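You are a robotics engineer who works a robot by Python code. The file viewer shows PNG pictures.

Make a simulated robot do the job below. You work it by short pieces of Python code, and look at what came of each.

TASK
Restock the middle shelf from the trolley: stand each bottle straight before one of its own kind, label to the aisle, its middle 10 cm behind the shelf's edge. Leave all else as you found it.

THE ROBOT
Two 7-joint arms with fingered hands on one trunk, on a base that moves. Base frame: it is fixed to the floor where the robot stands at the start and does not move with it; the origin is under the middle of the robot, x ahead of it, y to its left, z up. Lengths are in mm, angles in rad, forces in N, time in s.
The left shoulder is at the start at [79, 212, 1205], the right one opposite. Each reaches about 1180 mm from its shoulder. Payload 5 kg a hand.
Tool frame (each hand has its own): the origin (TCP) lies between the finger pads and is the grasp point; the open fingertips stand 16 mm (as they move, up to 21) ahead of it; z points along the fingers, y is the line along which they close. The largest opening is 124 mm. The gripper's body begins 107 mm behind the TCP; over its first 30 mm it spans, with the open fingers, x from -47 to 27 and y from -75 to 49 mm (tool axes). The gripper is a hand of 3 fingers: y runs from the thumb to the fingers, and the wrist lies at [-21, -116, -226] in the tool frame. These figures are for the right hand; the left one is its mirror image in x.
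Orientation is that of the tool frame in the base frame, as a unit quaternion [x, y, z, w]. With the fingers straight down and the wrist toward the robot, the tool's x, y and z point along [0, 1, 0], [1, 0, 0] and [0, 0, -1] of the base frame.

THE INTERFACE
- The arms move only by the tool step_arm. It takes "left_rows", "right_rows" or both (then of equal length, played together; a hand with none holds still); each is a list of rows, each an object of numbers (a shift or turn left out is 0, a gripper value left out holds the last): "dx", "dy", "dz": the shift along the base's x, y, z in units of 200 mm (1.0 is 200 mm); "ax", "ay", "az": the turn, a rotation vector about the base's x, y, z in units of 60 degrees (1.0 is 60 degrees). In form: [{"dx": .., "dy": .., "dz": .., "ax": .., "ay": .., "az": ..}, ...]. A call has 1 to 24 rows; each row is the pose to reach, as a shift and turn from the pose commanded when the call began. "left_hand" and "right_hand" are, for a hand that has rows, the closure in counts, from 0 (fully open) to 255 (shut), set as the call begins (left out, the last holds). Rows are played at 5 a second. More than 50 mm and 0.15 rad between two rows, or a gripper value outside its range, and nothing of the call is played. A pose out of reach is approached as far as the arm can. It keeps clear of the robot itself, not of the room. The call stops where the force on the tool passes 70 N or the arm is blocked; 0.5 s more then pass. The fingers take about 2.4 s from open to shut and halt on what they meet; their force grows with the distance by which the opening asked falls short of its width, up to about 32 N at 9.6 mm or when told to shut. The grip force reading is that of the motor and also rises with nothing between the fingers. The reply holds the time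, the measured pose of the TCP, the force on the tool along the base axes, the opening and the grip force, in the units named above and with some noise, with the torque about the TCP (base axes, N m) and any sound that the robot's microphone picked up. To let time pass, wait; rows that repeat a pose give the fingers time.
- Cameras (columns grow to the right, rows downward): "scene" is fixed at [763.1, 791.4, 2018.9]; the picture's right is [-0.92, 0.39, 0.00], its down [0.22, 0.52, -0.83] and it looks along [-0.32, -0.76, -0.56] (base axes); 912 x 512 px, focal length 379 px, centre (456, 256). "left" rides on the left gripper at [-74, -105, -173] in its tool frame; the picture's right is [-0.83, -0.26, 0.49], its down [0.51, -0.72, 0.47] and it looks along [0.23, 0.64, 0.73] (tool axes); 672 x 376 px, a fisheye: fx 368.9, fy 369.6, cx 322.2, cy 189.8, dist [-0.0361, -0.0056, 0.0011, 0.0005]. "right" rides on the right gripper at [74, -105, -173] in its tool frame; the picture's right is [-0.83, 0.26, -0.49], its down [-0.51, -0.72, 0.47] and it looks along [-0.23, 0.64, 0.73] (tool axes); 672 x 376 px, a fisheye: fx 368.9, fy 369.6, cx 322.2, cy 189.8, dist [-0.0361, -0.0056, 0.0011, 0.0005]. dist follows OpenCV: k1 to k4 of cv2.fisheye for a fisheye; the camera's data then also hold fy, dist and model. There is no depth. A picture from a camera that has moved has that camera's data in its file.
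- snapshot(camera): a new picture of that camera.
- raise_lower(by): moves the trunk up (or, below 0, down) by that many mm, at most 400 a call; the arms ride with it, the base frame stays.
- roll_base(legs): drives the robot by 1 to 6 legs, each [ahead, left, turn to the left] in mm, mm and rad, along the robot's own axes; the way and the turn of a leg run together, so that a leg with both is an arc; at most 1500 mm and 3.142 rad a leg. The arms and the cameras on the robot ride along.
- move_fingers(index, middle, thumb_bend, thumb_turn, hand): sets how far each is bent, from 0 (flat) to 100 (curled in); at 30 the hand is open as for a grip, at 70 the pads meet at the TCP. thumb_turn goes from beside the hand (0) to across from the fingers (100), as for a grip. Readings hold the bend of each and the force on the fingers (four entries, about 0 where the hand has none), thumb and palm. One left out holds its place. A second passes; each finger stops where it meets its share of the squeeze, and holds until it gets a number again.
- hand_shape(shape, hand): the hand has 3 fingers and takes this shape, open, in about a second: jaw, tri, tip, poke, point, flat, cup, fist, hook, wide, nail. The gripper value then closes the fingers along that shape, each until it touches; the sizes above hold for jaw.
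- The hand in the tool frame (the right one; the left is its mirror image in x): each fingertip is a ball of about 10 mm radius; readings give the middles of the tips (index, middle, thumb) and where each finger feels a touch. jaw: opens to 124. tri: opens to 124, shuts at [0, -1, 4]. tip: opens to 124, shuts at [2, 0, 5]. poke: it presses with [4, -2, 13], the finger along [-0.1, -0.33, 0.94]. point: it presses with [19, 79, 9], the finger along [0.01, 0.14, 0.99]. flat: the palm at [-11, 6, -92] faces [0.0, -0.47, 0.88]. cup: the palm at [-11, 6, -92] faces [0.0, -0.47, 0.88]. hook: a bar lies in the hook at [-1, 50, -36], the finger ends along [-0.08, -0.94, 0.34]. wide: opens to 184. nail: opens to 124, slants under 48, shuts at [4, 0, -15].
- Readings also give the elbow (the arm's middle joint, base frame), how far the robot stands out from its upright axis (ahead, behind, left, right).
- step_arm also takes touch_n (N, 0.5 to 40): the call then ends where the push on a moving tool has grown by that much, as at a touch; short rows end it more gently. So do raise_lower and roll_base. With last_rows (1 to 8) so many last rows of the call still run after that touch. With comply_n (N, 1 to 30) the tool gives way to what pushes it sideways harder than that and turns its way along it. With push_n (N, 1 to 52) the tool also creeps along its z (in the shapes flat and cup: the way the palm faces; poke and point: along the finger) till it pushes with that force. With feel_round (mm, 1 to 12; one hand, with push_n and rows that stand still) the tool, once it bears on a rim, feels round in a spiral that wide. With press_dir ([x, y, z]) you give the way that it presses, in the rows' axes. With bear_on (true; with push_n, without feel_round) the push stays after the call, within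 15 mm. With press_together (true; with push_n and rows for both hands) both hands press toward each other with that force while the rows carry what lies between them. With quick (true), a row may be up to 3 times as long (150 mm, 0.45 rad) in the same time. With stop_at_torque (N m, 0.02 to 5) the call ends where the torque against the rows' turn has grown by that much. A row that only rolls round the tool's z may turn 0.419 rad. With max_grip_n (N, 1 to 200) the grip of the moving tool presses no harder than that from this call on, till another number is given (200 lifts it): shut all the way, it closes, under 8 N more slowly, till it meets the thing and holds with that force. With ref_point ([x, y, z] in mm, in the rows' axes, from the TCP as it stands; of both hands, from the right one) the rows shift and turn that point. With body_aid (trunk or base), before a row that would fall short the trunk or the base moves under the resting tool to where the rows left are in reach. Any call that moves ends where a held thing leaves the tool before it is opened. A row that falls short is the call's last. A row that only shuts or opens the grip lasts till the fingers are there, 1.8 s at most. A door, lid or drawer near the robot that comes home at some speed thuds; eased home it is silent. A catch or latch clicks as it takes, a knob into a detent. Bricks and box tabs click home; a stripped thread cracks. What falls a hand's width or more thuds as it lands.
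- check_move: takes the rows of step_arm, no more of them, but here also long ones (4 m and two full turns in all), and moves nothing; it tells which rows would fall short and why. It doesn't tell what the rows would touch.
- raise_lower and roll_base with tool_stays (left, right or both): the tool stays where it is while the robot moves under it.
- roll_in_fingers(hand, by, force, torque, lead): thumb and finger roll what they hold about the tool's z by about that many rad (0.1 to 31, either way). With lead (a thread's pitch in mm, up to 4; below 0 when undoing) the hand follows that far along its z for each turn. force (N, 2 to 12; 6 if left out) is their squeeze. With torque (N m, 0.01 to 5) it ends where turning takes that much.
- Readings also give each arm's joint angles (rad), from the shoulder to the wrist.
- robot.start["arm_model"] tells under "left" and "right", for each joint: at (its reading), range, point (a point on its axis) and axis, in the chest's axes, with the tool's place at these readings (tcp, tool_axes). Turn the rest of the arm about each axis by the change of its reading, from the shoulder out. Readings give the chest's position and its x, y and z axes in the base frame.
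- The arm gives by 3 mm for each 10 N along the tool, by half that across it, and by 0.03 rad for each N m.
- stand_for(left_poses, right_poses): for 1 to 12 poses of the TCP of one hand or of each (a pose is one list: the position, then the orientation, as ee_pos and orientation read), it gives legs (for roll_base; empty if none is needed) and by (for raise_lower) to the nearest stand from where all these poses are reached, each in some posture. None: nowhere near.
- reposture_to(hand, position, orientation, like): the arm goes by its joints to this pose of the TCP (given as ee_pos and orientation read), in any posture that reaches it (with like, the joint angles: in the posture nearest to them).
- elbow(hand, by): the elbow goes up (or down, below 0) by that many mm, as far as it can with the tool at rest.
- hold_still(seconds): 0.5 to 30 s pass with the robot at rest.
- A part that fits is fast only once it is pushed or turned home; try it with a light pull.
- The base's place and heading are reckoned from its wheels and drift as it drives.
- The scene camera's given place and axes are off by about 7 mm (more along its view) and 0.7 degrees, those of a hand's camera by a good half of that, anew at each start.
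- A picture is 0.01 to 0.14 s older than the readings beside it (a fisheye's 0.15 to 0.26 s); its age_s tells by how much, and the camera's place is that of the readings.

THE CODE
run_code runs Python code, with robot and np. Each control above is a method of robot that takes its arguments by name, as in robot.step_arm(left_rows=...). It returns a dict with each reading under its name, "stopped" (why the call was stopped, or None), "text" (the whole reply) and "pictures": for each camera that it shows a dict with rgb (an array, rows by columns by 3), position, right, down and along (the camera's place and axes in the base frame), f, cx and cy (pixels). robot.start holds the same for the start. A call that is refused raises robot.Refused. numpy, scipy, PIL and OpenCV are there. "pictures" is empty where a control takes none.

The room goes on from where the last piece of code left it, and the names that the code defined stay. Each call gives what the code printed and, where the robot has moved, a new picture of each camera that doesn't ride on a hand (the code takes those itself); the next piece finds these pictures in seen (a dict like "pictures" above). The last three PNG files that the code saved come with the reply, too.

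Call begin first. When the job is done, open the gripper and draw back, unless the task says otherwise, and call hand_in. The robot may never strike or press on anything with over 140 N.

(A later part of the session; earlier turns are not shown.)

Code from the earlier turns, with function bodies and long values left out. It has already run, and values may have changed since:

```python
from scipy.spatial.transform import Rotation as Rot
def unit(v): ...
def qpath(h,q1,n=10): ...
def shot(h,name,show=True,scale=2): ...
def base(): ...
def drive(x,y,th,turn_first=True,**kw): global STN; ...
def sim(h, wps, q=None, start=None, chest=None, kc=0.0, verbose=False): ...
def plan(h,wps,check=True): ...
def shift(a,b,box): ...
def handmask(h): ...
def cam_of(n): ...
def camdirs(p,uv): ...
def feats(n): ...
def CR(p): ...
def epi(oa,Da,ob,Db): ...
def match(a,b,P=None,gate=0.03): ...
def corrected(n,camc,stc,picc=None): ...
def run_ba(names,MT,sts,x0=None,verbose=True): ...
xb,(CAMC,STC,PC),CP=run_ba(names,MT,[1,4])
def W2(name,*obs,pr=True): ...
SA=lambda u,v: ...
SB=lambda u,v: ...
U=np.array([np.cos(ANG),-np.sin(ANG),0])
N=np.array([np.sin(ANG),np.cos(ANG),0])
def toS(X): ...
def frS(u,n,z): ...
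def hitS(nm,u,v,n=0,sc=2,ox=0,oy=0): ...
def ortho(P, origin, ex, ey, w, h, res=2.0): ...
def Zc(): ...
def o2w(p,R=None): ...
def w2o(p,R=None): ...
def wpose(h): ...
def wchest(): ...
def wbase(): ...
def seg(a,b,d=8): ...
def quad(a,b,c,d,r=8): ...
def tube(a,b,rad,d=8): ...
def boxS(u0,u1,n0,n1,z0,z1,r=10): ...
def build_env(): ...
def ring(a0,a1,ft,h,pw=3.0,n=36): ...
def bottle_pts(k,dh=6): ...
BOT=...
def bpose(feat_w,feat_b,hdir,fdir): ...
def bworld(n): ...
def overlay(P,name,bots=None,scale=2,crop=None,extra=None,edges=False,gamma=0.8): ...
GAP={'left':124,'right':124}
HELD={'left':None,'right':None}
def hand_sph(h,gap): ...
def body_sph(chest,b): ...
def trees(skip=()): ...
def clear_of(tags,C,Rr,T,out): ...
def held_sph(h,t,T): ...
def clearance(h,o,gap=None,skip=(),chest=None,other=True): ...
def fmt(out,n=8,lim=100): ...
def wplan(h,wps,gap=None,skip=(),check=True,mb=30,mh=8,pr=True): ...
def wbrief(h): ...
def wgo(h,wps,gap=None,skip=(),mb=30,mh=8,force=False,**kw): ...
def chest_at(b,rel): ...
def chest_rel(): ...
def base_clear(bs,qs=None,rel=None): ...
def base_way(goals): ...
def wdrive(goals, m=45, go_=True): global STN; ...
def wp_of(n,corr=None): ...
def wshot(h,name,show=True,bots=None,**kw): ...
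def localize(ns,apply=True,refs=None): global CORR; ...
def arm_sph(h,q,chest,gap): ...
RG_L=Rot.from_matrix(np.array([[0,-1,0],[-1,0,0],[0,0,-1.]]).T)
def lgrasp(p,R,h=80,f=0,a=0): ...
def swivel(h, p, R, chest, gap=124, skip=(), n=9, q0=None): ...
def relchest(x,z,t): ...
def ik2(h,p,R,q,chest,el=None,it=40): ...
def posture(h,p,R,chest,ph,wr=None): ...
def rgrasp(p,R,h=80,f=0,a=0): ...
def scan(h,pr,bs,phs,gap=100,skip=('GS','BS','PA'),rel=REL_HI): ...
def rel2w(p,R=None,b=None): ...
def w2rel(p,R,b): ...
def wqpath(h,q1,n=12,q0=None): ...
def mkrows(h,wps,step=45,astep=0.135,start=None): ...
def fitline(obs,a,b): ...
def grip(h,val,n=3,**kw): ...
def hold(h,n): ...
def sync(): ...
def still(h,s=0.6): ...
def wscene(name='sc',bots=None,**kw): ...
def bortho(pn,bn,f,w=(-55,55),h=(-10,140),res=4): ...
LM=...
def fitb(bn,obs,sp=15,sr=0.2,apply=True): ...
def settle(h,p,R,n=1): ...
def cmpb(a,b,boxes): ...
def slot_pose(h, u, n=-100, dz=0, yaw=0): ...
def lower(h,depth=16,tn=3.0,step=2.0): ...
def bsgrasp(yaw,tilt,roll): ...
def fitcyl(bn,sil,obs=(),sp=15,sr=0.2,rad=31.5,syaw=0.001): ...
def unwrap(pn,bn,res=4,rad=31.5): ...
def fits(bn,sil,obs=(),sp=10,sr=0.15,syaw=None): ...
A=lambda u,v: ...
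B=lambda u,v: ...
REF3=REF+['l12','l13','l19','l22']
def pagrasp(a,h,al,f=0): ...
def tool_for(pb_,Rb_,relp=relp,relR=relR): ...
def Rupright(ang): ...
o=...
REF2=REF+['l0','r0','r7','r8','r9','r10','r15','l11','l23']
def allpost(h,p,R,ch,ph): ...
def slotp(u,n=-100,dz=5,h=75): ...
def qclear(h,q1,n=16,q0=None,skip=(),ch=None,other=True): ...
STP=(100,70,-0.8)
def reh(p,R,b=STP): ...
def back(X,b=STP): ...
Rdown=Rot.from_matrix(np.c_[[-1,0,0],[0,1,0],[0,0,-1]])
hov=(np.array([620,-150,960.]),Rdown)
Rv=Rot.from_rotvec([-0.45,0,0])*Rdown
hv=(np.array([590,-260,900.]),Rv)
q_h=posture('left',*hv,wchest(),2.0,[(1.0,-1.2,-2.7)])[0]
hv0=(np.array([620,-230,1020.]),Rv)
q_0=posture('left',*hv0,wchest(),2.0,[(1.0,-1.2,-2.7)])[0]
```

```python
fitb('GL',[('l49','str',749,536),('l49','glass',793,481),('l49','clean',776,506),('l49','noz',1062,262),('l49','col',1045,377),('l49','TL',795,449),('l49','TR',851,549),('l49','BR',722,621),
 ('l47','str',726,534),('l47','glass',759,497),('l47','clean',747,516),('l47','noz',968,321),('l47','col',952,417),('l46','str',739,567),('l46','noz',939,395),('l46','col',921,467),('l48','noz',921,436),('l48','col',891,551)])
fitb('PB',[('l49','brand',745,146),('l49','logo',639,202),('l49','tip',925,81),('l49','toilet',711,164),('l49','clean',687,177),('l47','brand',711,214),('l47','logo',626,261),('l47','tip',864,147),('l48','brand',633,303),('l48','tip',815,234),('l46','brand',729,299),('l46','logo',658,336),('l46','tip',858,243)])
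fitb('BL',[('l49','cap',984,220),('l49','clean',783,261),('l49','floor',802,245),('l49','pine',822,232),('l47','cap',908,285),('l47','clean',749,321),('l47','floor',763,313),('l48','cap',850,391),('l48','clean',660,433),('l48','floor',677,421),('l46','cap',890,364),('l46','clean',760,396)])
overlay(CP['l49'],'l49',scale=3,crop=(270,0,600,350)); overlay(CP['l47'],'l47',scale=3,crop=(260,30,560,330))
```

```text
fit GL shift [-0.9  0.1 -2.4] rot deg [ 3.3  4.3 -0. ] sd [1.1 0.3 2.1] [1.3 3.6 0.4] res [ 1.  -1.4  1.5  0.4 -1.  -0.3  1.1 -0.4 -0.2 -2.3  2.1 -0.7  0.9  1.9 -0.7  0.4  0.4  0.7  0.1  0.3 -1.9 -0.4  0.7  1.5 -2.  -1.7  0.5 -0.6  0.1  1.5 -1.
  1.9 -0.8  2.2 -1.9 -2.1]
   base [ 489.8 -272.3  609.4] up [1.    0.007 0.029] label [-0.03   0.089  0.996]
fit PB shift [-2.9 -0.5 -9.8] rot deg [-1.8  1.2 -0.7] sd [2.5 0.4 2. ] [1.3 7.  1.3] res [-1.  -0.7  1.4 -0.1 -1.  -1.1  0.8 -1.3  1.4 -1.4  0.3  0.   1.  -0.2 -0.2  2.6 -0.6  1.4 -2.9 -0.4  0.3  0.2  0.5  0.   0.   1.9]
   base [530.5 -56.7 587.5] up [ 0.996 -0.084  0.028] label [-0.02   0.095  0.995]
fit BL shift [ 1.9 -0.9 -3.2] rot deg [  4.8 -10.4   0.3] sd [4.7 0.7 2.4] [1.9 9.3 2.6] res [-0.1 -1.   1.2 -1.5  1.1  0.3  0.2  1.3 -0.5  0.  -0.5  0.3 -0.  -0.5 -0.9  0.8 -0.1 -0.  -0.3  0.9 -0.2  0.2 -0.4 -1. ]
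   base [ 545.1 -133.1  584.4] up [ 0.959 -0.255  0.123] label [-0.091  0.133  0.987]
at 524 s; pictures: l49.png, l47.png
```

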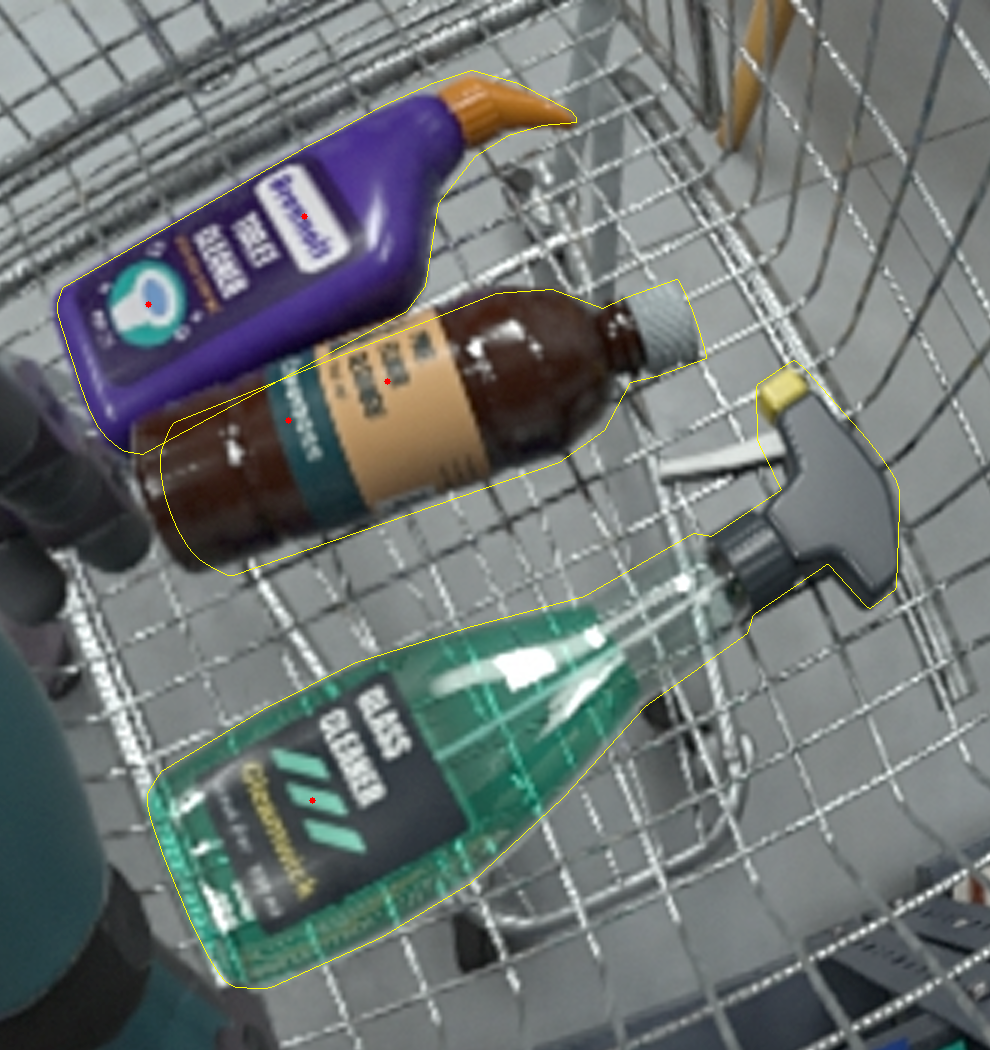

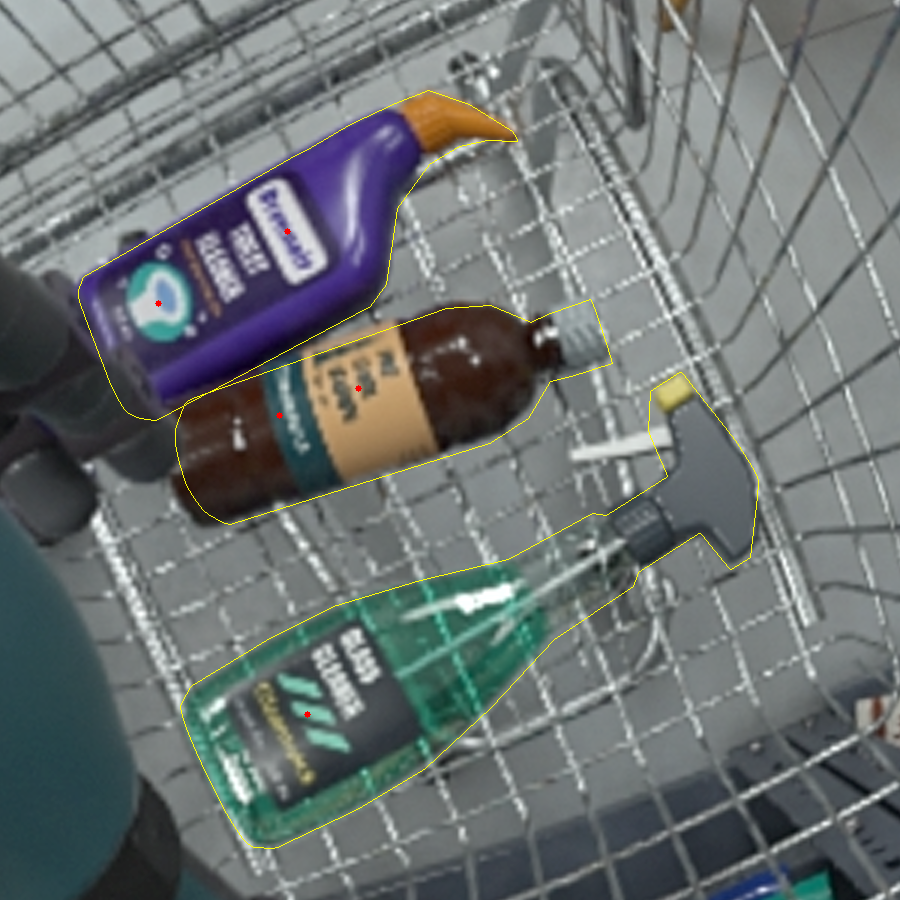

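```python
BOT['GL']=('G',)+bpose((546.5,-269.5,636.5),(-2.5,57,21),(1,0.005,0.005),(0,0.13,1))
k,p,R=BOT['GL']; print(p.round(1),R.as_matrix().round(3))
pg,Rg=lgrasp(p,R,72,3)
grip('left',36,3)
wplan('left',[(pg-Rg.apply([0,0,70]),Rg),(pg,Rg)],skip=())
wgo('left',[(pg-Rg.apply([0,0,70]),Rg)],step=25); still('left'); wshot('left','l50',edges=True)
```

```text
[ 489.6 -275.   615.7] [[ 0.004  1.    -0.006]
 [-0.992  0.005  0.129]
 [ 0.129  0.005  0.992]]
left gap 108.8 gf 0.1 ff [0.1, 0.0, 0.0, 0.0, 0.1, 0.0] F [-0.4, 0.1, -0.1] T [0.02, -0.02, 0.03] tips [[-7.8, 62.7, 5.1], [16.1, 62.6, 5.4], [0.5, -63.9, 4.0]] stop None
PLAN left NOT OK q [ 1.37  0.29 -2.05  1.24  1.49 -1.38 -2.82] err 0 el [ 637.  -34. 1141.] | thumb-tr_floor 5, thumb-tr_front 8, fing-tr_floor 10, fing-GL 11, thumb-GL 12, fing-BL 27, wrist-tr_front 38, wrist-tr_near 39 | every row is in reach
PLAN left ok q [ 1.5   0.35 -2.08  1.43  1.54 -1.41 -2.75] err 0 el [ 670.  -24. 1196.] | thumb-tr_front 44, fing-GL 50, thumb-GL 51, wrist-tags 58, fore-tags 62, fing-BL 62, palm-tags 64, wrist-tr_near 65 | every row is in reach
["left joints allow a turn about the tool's z of: [0.698, -3.316]"]
left W p [ 562.7 -265.   687.4] x [-1.    -0.009  0.001] y [-0.009  0.992 -0.128] z [ 0.    -0.128 -0.992] 
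   F [0.9, 0.4, 0.2] T [0.02, -0.03, 0.0] gap 108.3 ff [0.0, 0.0, 0.0, 0.0, 0.0, 0.0] q [ 1.53  0.33 -2.15  1.43  1.6  -1.36 -2.75] el [ 671.  -35. 1208.] stop None
left mean F [-0.4, -0.3, -0.3] T [0.01, 0.0, 0.02] gap 108.3 ff [0.0, 0.1, 0.0, 0.1, 0.1, 0.1]
at 528 s; pictures: scene, l50.png
```

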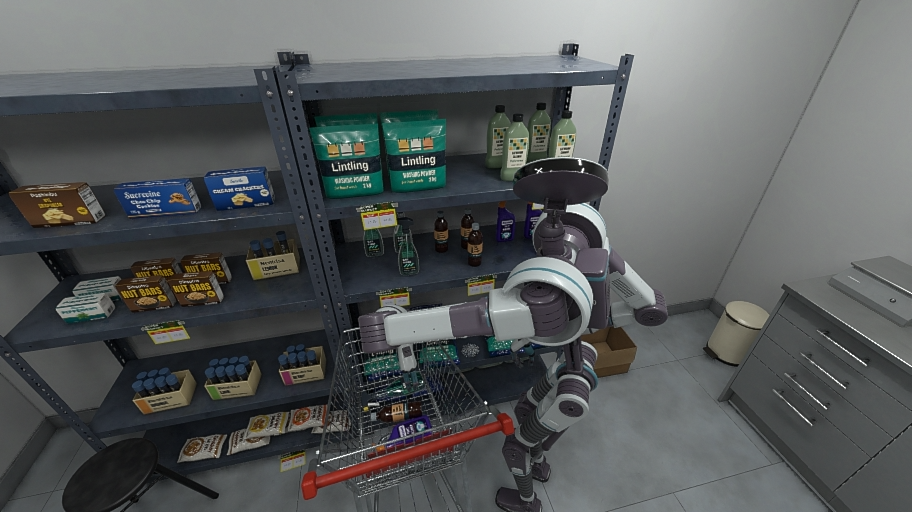

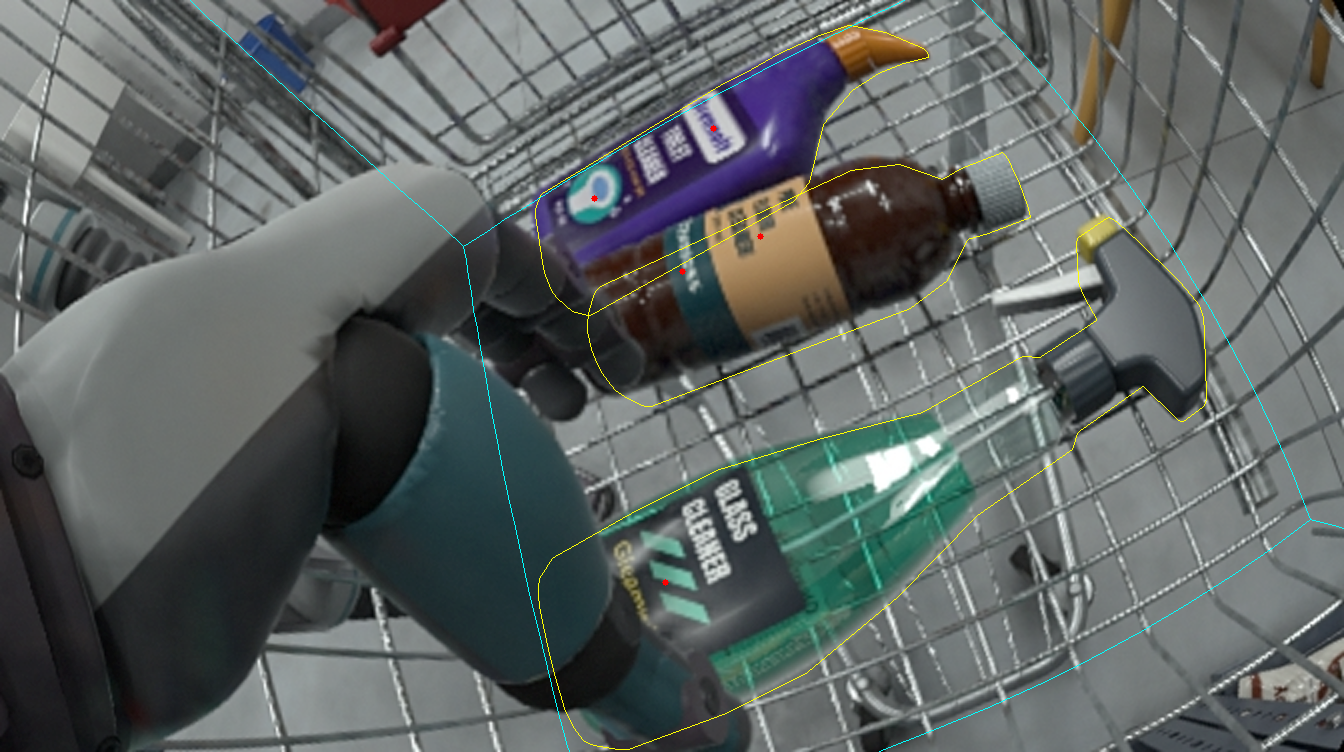

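```python
OBS_GL=[('l49','str',749,536),('l49','glass',793,481),('l49','clean',776,506),('l49','noz',1062,262),('l49','col',1045,377),('l49','TL',795,449),('l49','TR',851,549),('l49','BR',722,621),
 ('l47','str',726,534),('l47','glass',759,497),('l47','clean',747,516),('l47','noz',968,321),('l47','col',952,417),('l46','str',739,567),('l46','noz',939,395),('l46','col',921,467),('l48','noz',921,436),('l48','col',891,551),
 ('l50','str',671,578),('l50','glass',736,511),('l50','clean',706,541),('l50','noz',1098,237),('l50','col',1080,378),('l50','TL',742,466),('l50','TR',809,609)]
fitb('GL',OBS_GL,sr=0.04)
k,p,R=BOT['GL']; pg,_=lgrasp(p,R,72,4); print(pg)
grip('left',48,3)
wgo('left',[(pg-Rg.apply([0,0,40]),Rg),(pg,Rg)],step=12,touch_n=4,mh=2); still('left'); wshot('left','l51',edges=True)
```

```text
fit GL shift [-3.4  0.7 -1.9] rot deg [-0.1  3.8  0. ] sd [0.6 0.2 1.1] [0.6 1.4 0.3] res [ 1.3 -1.8  2.1 -0.1 -0.6 -0.8  1.3 -0.1  0.  -2.2  2.5 -1.4  1.8  1.6 -0.6  0.3  0.7  0.7  0.5  0.2 -1.5 -0.5  0.9  1.4 -1.7 -1.9  0.8 -0.5  0.3  1.4 -0.7
  1.7 -0.4  2.1 -1.4 -2.4  0.1 -0.2 -0.5  0.6 -1.2  0.6  0.3  0.6 -1.7 -1.4  0.9  1.3 -2.2  0.7]
   base [ 490.3 -271.9  613.7] up [1.    0.005 0.002] label [-0.003  0.064  0.998]
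[ 562.316 -271.222  617.853]
left gap 100.2 gf 0.0 ff [0.1, 0.0, 0.0, 0.0, 0.0, 0.1] F [0.8, -0.2, -0.2] T [0.05, 0.0, -0.01] tips [[-7.9, 59.0, 5.0], [16.4, 60.1, 5.0], [0.3, -60.9, 3.3]] stop None
PLAN left ok q [ 1.39  0.28 -2.08  1.25  1.51 -1.36 -2.82] err 0 el [ 639.  -37. 1147.] | thumb-tr_floor 4, fing-GL 7, thumb-GL 8, fing-tr_floor 9, thumb-tr_front 14, fing-BL 27, wrist-tr_near 40, wrist-tr_front 40 | every row is in reach
["left joints allow a turn about the tool's z of: [0.698, -3.491]"]
left W p [ 561.8 -269.6  619.2] x [-1.    -0.001  0.   ] y [-0.001  0.992 -0.13 ] z [-0.    -0.13  -0.992] 
   F [-0.1, 0.2, -0.2] T [0.0, 0.02, -0.02] gap 100.2 ff [0.0, 0.0, 0.1, 0.0, 0.0, 0.1] q [ 1.43  0.26 -2.16  1.25  1.57 -1.31 -2.83] el [ 640.  -51. 1164.] stop None
left mean F [-0.5, -0.3, 0.5] T [0.02, -0.01, 0.03] gap 100.2 ff [0.1, 0.0, 0.0, 0.0, 0.0, 0.0]
at 533 s; pictures: scene, l51.png
```

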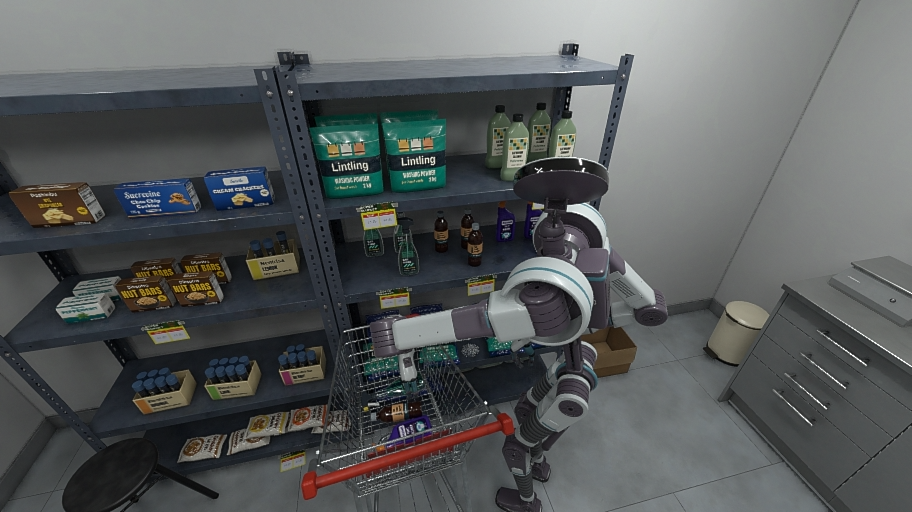

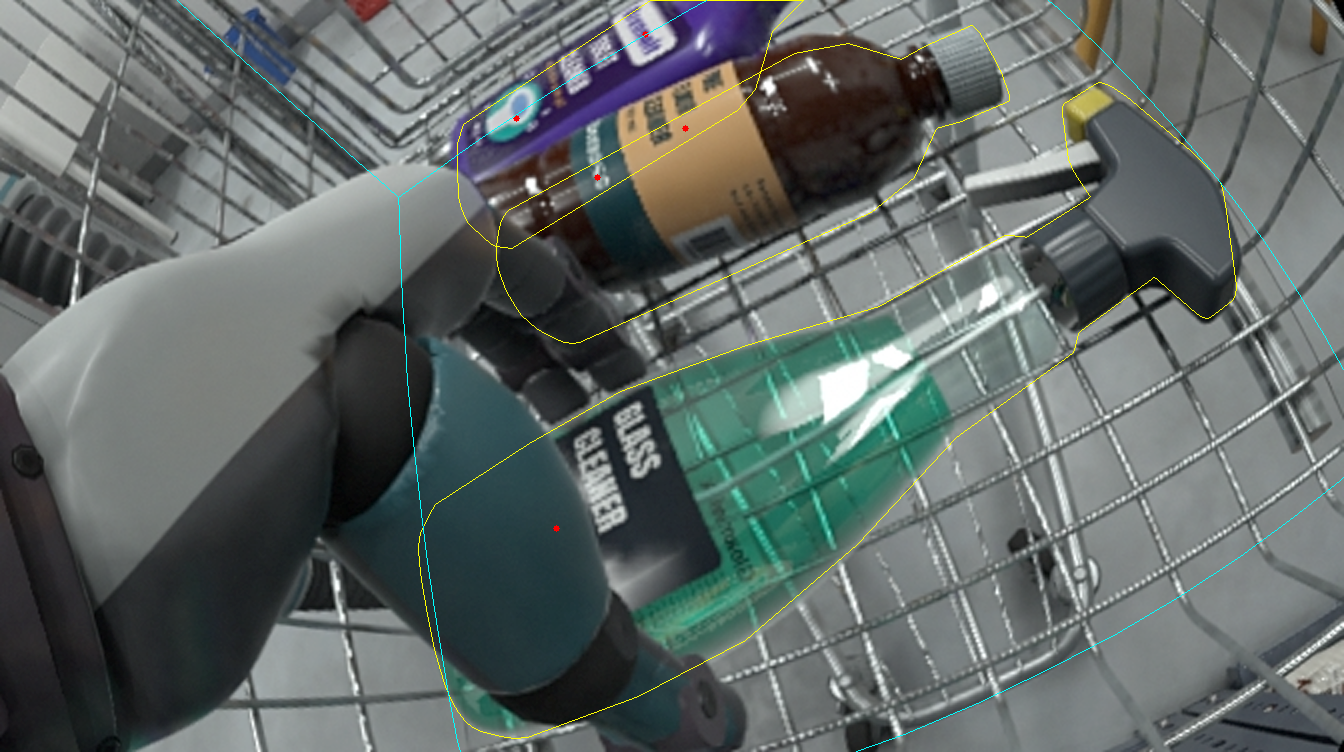

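```python
p_,R_=wpose('left'); wgo('left',[(pg+Rg.apply([0,0,2.5]),Rg)],step=3,touch_n=3,mh=0)
grip('left',255,6); still('left'); hold('left','GL'); print(HELD['left'][1],(HELD['left'][2]*RG_L).as_rotvec()); GAP['left']=86
wshot('left','l52',edges=True)
```

```text
PLAN left ok q [ 1.41  0.26 -2.13  1.24  1.55 -1.33 -2.82] err 0 el [ 637.  -46. 1154.] | thumb-tr_floor 2, fing-tr_floor 6, fing-GL 6, thumb-GL 8, thumb-tr_front 12, fing-BL 26, wrist-tr_front 39, wrist-tr_near 40 | every row is in reach
["left joints allow a turn about the tool's z of: [0.698, -3.491]"]
left W p [ 562.2 -272.7  613.8] x [-1.    -0.002 -0.012] y [-0.001  0.992 -0.126] z [ 0.012 -0.126 -0.992] 
   F [-0.6, 0.6, 0.2] T [0.01, 0.01, -0.01] gap 100.2 ff [0.0, 0.0, 0.0, 0.0, 0.0, 0.0] q [ 1.42  0.25 -2.16  1.23  1.57 -1.32 -2.82] el [ 635.  -52. 1156.] stop None
left gap 77.1 gf 32.0 ff [19.8, 11.0, 0.0, 0.0, 32.2, 0.0] F [0.4, -0.3, 0.0] T [-0.02, 0.01, -0.04] tips [[-8.6, 48.4, 5.3], [16.2, 49.9, 5.0], [0.5, -49.7, 3.9]] stop None
left mean F [-0.2, -0.3, 0.5] T [0.01, 0.05, 0.0] gap 76.8 ff [19.9, 11.5, 0.1, 0.0, 31.9, 0.1]
[71.939  1.49  -0.696] [-0.064  0.009  0.002]
at 537 s; pictures: scene, l52.png
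```

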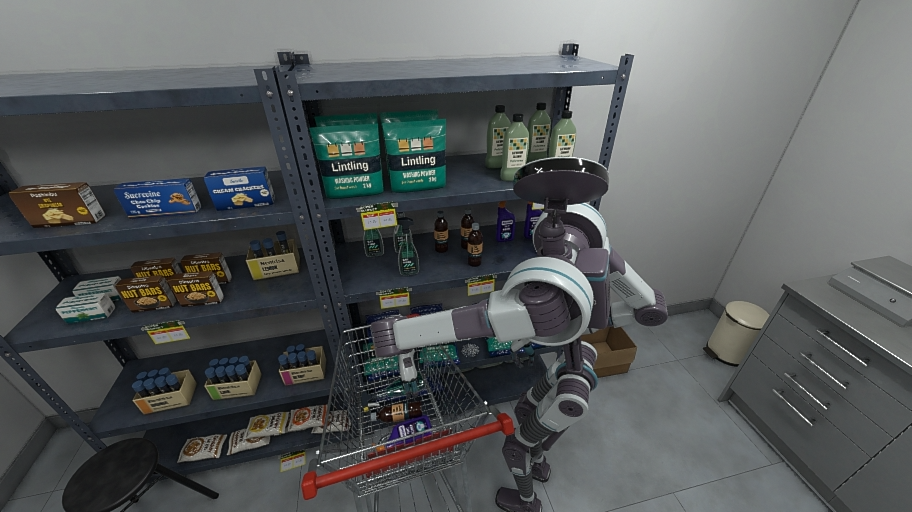

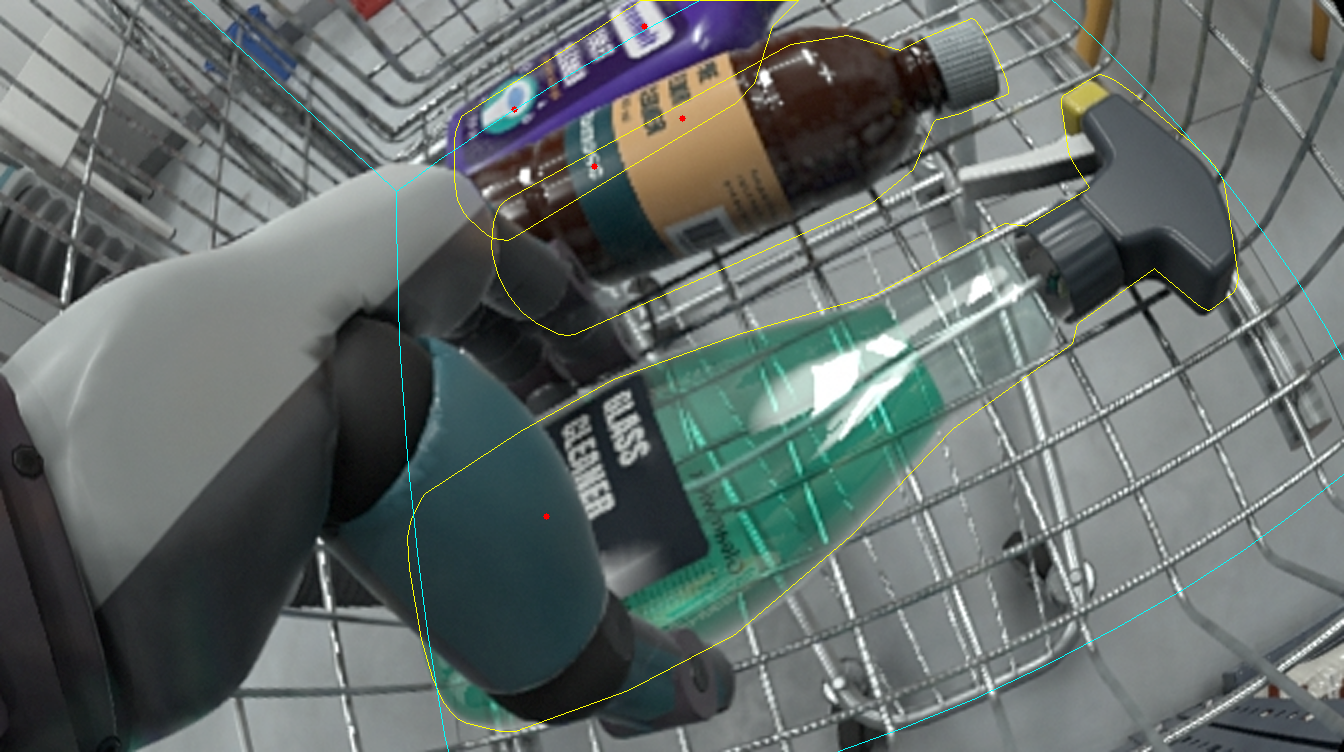

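```python
p_,R_=wpose('left')
wgo('left',[(p_-R_.apply([0,0,30]),R_)],step=8,mh=-10); still('left')
wgo('left',[(p_+[10,30,130],R_),(np.array([590,-190,900.]),R_)],step=25); still('left'); sync(); wshot('left','l53',edges=True)
```

```text
PLAN left ok q [ 1.44  0.3  -2.11  1.32  1.54 -1.37 -2.78] err 0 el [ 650.  -37. 1169.] | held-tr_floor 7, thumb-tr_floor 15, fing-tr_floor 19, held-tr_far 20, held-BL 24, thumb-tr_front 25, held-tr_near 27, fing-BL 37 | every row is in reach
["left joints allow a turn about the tool's z of: [0.698, -3.491]"]
left W p [ 562.7 -267.6  643.8] x [-1.    -0.01  -0.011] y [-0.008  0.992 -0.13 ] z [ 0.012 -0.129 -0.992] 
   F [-0.2, -0.1, -5.7] T [-0.03, 0.08, 0.01] gap 76.7 ff [19.9, 11.9, 0.0, 0.0, 31.5, 0.2] q [ 1.47  0.28 -2.15  1.32  1.58 -1.34 -2.78] el [ 651.  -47. 1181.] stop None
left mean F [0.2, 0.3, -6.0] T [0.0, 0.04, -0.02] gap 76.7 ff [20.0, 12.0, 0.2, 0.1, 31.4, 0.0]
PLAN left ok q [ 1.73  0.66 -1.95  1.9   1.61 -1.65 -2.64] err 0 el [ 740.   94. 1309.] | held-tr_far 24, held-tr_near 34, held-BL 40, held-tr_floor 43, thumb-tr_front 46, fing-BL 51, thumb-tr_floor 52, wrist-tr_near 53 | every row is in reach
["left joints allow a turn about the tool's z of: [0.873, -2.443]"]
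left W p [ 588.7 -190.   899. ] x [-1.    -0.008 -0.009] y [-0.007  0.992 -0.128] z [ 0.01  -0.128 -0.992] 
   F [0.5, -0.8, -5.2] T [-0.01, 0.04, -0.02] gap 76.8 ff [20.1, 12.1, 0.0, 0.1, 31.6, 0.0] q [ 1.86  0.61 -2.11  1.9   1.69 -1.53 -2.65] el [ 739.   69. 1354.] stop None
left mean F [0.0, -0.5, -5.2] T [-0.02, 0.06, 0.05] gap 76.8 ff [19.9, 12.1, 0.0, 0.1, 31.6, 0.0]
at 544 s; pictures: scene, l53.png
```

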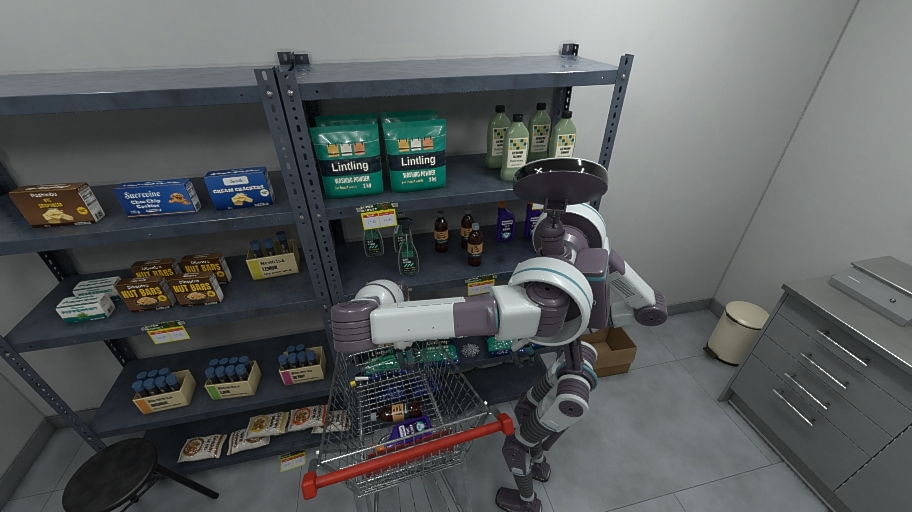

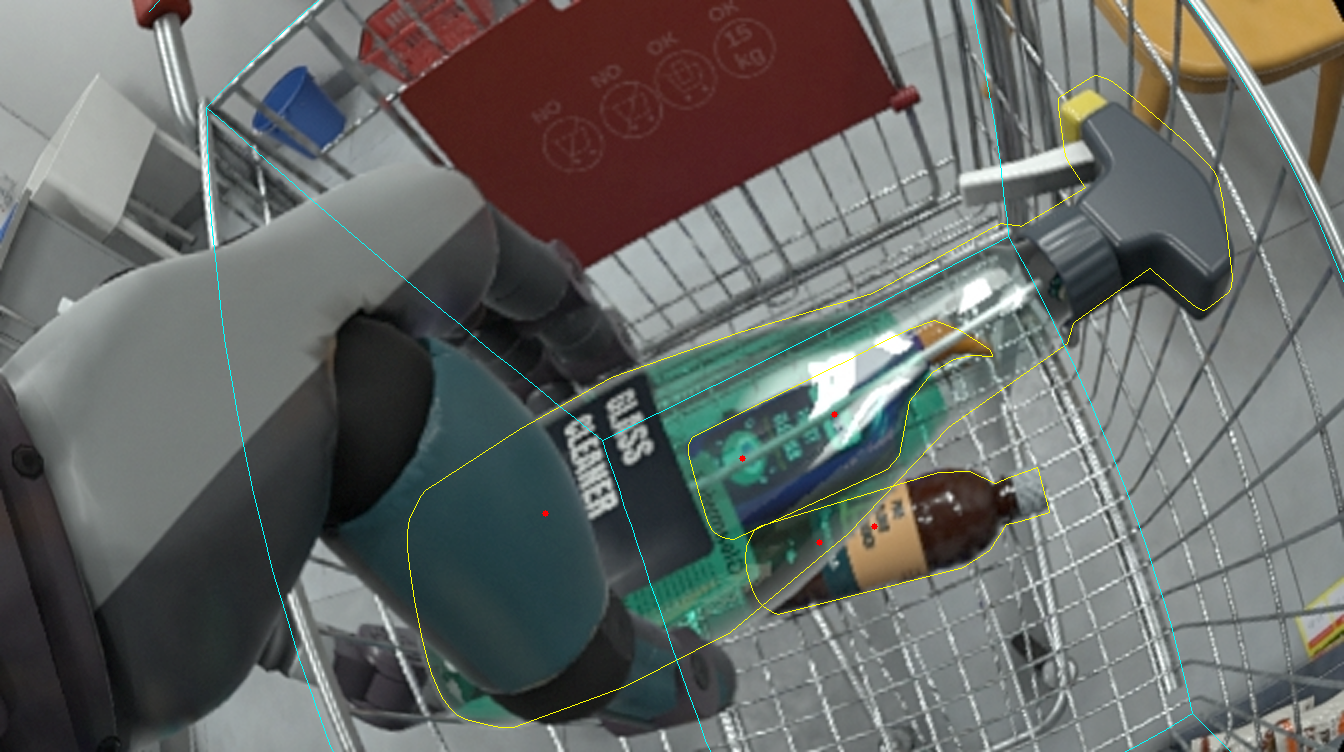

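```python
fitb('GL',[('l53','glass',630,428),('l53','clean',590,467),('l53','noz',1085,116),('l53','col',1069,262),('l53','TL',643,373),('l53','TR',713,553),('l53','trig',972,187)],sp=2,sr=0.04,apply=False)
def slot_tilt(u,n,dz,tilt):
    p,R=slot_pose('left',u,n,dz); return p,Rot.from_rotvec(U*tilt)*R
print('top goes to',toS(slot_tilt(666,0,20,0.5)[0]+slot_tilt(666,0,20,0.5)[1].apply([-200,0,0])).round())
pre=slot_tilt(666,190,30,0.5)
q_h=posture('left',*pre,wchest(),2.0,[(0.2,-1.2,-2.6)])[0]; print(q_h.round(2))
p_,R_=wpose('left'); up=(p_+[10,0,90],R_); q_u=sim('left',[up])[-1][0]
W1=[up]+wqpath('left',q_h,8,q0=q_u)
wplan('left',W1)
W2_=[slot_tilt(666,100,24,0.55),slot_tilt(666,10,24,0.55),slot_tilt(666,-45,20,0.3),slot_tilt(666,-100,14,0)]
o=sim('left',W2_,q=q_h,start=pre); print(o[-1][0].round(2),fmt(clearance('left',o),12,100))
```

```text
fit GL shift [-0.4 -0.2  0.6] rot deg [-1.3  0.3 -0.1] sd [0.7 0.3 1. ] [0.5 1.  0.4] res [-0.  -0.6 -0.5 -1.   2.3 -0.8  1.8  0.1  1.1  0.8  0.7  0.2 -5.   1.4]
   base [ 516.7 -188.3  901.7] up [ 1.     0.001 -0.023] label [0.023 0.059 0.998]
top goes to [ 665.  -94. 1278.]
Traceback (most recent call last):
  File "code133", line 6, in <module>
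    q_h=posture('left',*pre,wchest(),2.0,[(0.2,-1.2,-2.6)])[0]; print(q_h.round(2))
        ~~~~~~~~~~~~~~~~~~~~~~~~~~~~~~~~~~~~~~~~~~~~~~~~~~~^^^
IndexError: list index out of range
at 544 s; pictures: none, as the robot has not moved
```

```python
for n_,tl in ((190,0.5),(190,0.3),(190,0),(140,0.5),(100,0.55),(10,0.55),(-45,0.3),(-100,0)):
    pr=slot_tilt(666,n_,24,tl)
    for ph in (1.7,2.0):
        qs=posture('left',*pr,wchest(),ph,[(0.2,-1.2,-2.6),(-0.5,-1,-2.5),(0.8,-0.8,-2.8)])
        print(n_,tl,ph,[q.round(2).tolist() for q in qs])
print(slot_tilt(666,100,24,0.55)[1].as_matrix().round(2))
```

```text
190 0.5 1.7 []
190 0.5 2.0 []
190 0.3 1.7 []
190 0.3 2.0 [[2.03, 1.05, -2.4, 2.34, -0.44, -0.97, -2.84]]
190 0 1.7 [[1.3, 1.15, -1.71, 2.26, -0.83, -0.9, -2.72]]
190 0 2.0 [[1.82, 1.04, -2.32, 2.26, -0.84, -1.11, -2.5]]
140 0.5 1.7 []
140 0.5 2.0 [[2.18, 0.86, -2.43, 2.31, -0.09, -0.98, -2.97]]
100 0.55 1.7 []
100 0.55 2.0 [[2.2, 0.74, -2.42, 2.25, 0.03, -0.99, -2.97]]
10 0.55 1.7 []
10 0.55 2.0 [[2.14, 0.56, -2.32, 2.09, 0.14, -0.98, -2.97]]
-45 0.3 1.7 []
-45 0.3 2.0 [[1.93, 0.55, -2.18, 1.97, -0.15, -1.04, -2.82]]
-100 0 1.7 [[1.58, 0.52, -1.87, 1.78, -0.52, -1.04, -2.72]]
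-100 0 2.0 [[1.81, 0.42, -2.17, 1.78, -0.45, -1.15, -2.48]]
[[ 0.08  0.97 -0.21]
 [ 0.51 -0.22 -0.83]
 [-0.86 -0.03 -0.51]]
at 544 s; pictures: none, as the robot has not moved
```

```python
def slot_tilt(u,n,dz,tilt,lean=0):
    p,R=slot_pose('left',u,n,dz); return p,Rot.from_rotvec(U*tilt)*Rot.from_rotvec(N*lean)*R
print('lean top',toS(slot_tilt(666,0,20,0,0.2)[0]+slot_tilt(666,0,20,0,0.2)[1].apply([-200,0,0])).round())
for tl,ln,dz in ((0,0,8),(0.25,0.2,22),(0.3,0.25,24),(0.15,0.25,24),(0.35,0.2,22),(0.0,0.3,26)):
    pre=slot_tilt(666,170,dz+5,tl,ln); qs=posture('left',*pre,wchest(),2.0,[(0.2,-1.2,-2.6),(-0.5,-1,-2.5)])
    if not qs: print(tl,ln,'none'); continue
    W2_=[slot_tilt(666,100,dz,tl,ln),slot_tilt(666,-30,dz,tl,ln),slot_tilt(666,-100,14,0)]
    o=sim('left',W2_,q=qs[0],start=pre); print(tl,ln,qs[0].round(2),'q7min %.2f'%min(a[0][6] for a in o),fmt(clearance('left',o),9,100))
```

```text
lean top [ 705.    2. 1298.]
0 0 [ 1.79  0.98 -2.3   2.22 -0.83 -1.13 -2.5 ] q7min -2.60 held-mid 9, held-tags 9, fing-posts 38, palm-mid 54, fing-mid 55, thumb-GS 58, held-upper 59, palm-tags 67, thumb-mid 68
0.25 0.2 [ 2.04  1.   -2.37  2.33 -0.31 -0.97 -2.69] q7min -2.69 held-mid 15, held-tags 16, held-posts 33, fing-posts 38, palm-mid 54, fing-mid 56, held-upper 56, thumb-GS 58, palm-tags 67
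0.3 0.25 [ 2.09  0.99 -2.38  2.35 -0.18 -0.95 -2.73] q7min -2.72 held-mid 15, held-tags 21, held-posts 24, fing-posts 38, palm-mid 54, fing-mid 56, held-upper 56, thumb-GS 58, palm-tags 67
0.15 0.25 [ 2.    1.   -2.37  2.32 -0.42 -0.98 -2.54] q7min -2.58 held-mid 15, held-tags 16, held-posts 24, fing-posts 38, palm-mid 54, held-upper 55, fing-mid 56, thumb-GS 58, palm-tags 67
0.35 0.2 [ 2.1   0.99 -2.38  2.35 -0.15 -0.95 -2.81] q7min -2.80 held-mid 15, held-tags 20, held-posts 33, fing-posts 38, palm-mid 54, fing-mid 56, held-upper 57, thumb-GS 58, palm-tags 67
0.0 0.3 [ 1.92  1.   -2.35  2.29 -0.59 -1.01 -2.34] q7min -2.55 held-mid 15, held-posts 16, held-tags 19, fing-posts 38, held-upper 53, fing-mid 54, palm-mid 54, thumb-GS 58, palm-tags 67
at 544 s; pictures: none, as the robot has not moved
```

```python
TL_,LN_=0.28,0.22
pre=slot_tilt(666,160,30,TL_,LN_)
q_h=posture('left',*pre,wchest(),2.0,[(0.2,-1.2,-2.6),(-0.5,-1,-2.5)])[0]; print(q_h.round(2))
p_,R_=wpose('left'); up=(p_+[10,0,80],R_); q_u=sim('left',[up])[-1][0]
wgo('left',[up]+wqpath('left',q_h,8,q0=q_u),step=30,astep=0.1); still('left'); sync()
wshot('left','l54',show=False); localize(['l54'],refs=REF3,apply=False); overlay(CP['l54'],'l54',edges=True)
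```

```text
[ 2.07  0.97 -2.36  2.33 -0.23 -0.96 -2.72]
PLAN left ok q [ 1.92  1.04 -2.18  2.33 -0.19 -0.94 -2.85] err 0 el [ 746.  277. 1361.] | held-tr_far 38, fing-tr_far 93, held-tr_near 96, held-tags 96 | every row is in reach
["left joints allow a turn about the tool's z of: [1.222, -1.222]"]
left W p [ 621.2 -315.9 1114.9] x [-0.175  0.293 -0.94 ] y [ 0.961 -0.159 -0.228] z [-0.216 -0.943 -0.254] 
   F [-0.1, 1.0, -6.0] T [0.04, 0.02, 0.03] gap 75.6 ff [19.8, 12.1, 0.0, 0.0, 30.7, 0.1] q [ 2.01  1.   -2.28  2.33 -0.2  -0.96 -2.78] el [ 747.  267. 1384.] stop None
left mean F [-0.9, -0.3, -5.4] T [0.04, 0.02, 0.02] gap 75.6 ff [19.8, 12.2, 0.1, 0.0, 30.7, 0.1]
LOC matches 264 inl 0.62 delta [-3.1 -2.8  2.2] sd [1.6 2.  2.4] pic [-2.6  1.8  0.  -0.  -0.  -1. ]
at 551 s; pictures: scene, l54.png
```

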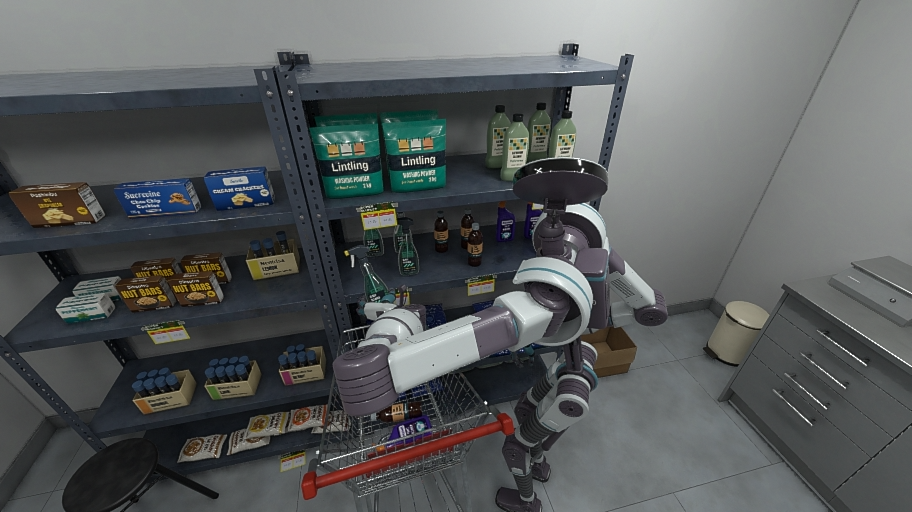

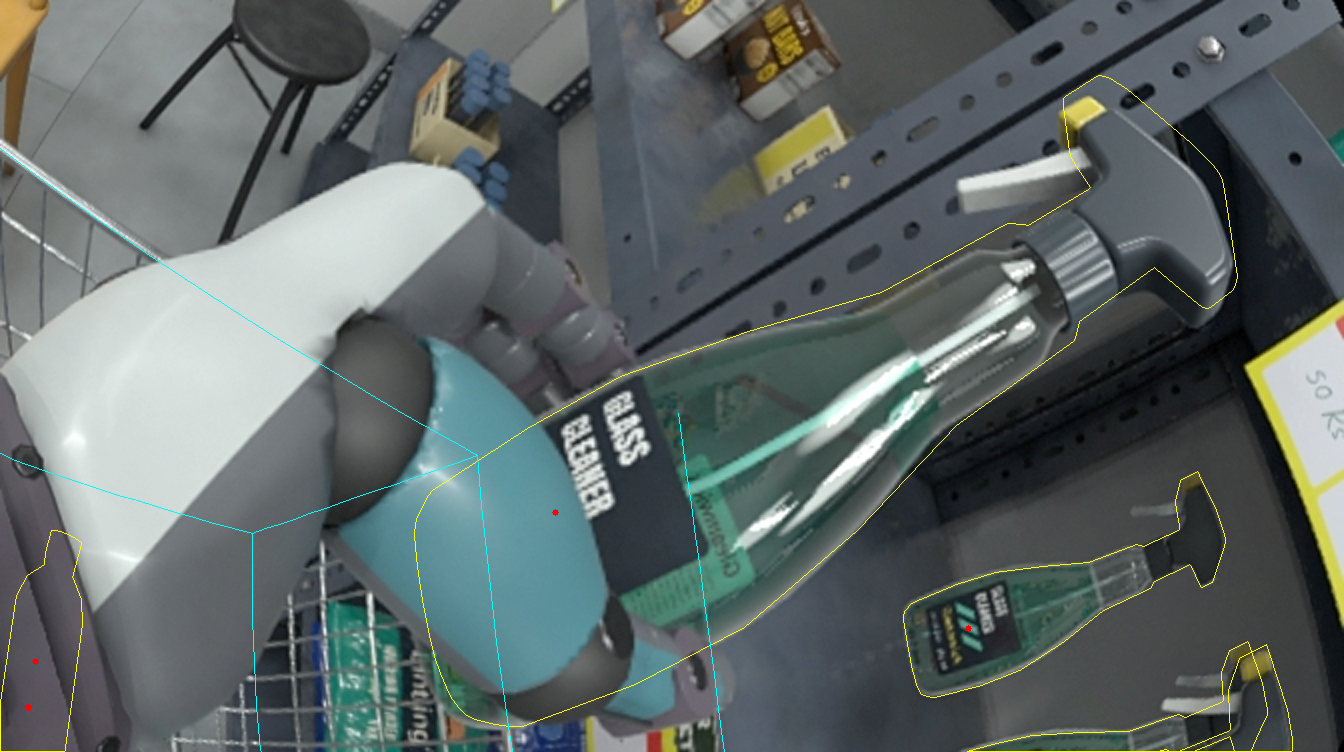

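```python
nme,ph_,Rh_=HELD['left']
D=Rot.from_rotvec([0,np.radians(2.0),0])   # head (tool -x) toward tool +z
print(D.apply([-200,0,0]))
Rh2=D*Rh_; ax_=(Rh2*RG_L).as_rotvec(); print('before',ax_)
HELD['left']=(nme,D.apply(ph_),Rh2); sync(); overlay(CP['l54'],'l54',edges=True)
wgo('left',[slot_tilt(666,100,22,TL_,LN_),slot_tilt(666,30,22,TL_,LN_)],step=15,touch_n=4); still('left'); sync()
wshot('left','l55',edges=True); wscene('sc',scale=4,crop=(300,170,480,320))
```

```text
[-199.878    0.       6.98 ]
before [-0.064  0.044  0.003]
PLAN left ok q [ 1.92  0.71 -2.17  2.12 -0.12 -1.03 -2.7 ] err 0 el [ 748.  119. 1374.] | held-tags 11, held-mid 38, held-posts 47, held-upper 61, fing-mid 63, fing-posts 76, fing-tags 82, thumb-mid 100 | every row is in reach
["left joints allow a turn about the tool's z of: [1.222, -1.571]"]
left W p [ 598.9 -442.9 1104.1] x [-0.176  0.259 -0.95 ] y [ 0.96  -0.169 -0.224] z [-0.218 -0.951 -0.219] 
   F [-0.3, -1.1, -4.6] T [-0.01, 0.02, -0.03] gap 75.6 ff [19.9, 12.0, 0.1, 0.0, 30.6, 0.0] q [ 1.93  0.7  -2.18  2.12 -0.13 -1.03 -2.69] el [ 745.  117. 1376.] stop None
left mean F [-0.2, -0.2, -5.6] T [0.04, 0.03, 0.02] gap 75.6 ff [19.8, 12.1, 0.0, 0.1, 30.6, 0.1]
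at 558 s; pictures: scene, l54.png, l55.png, sc.png
```

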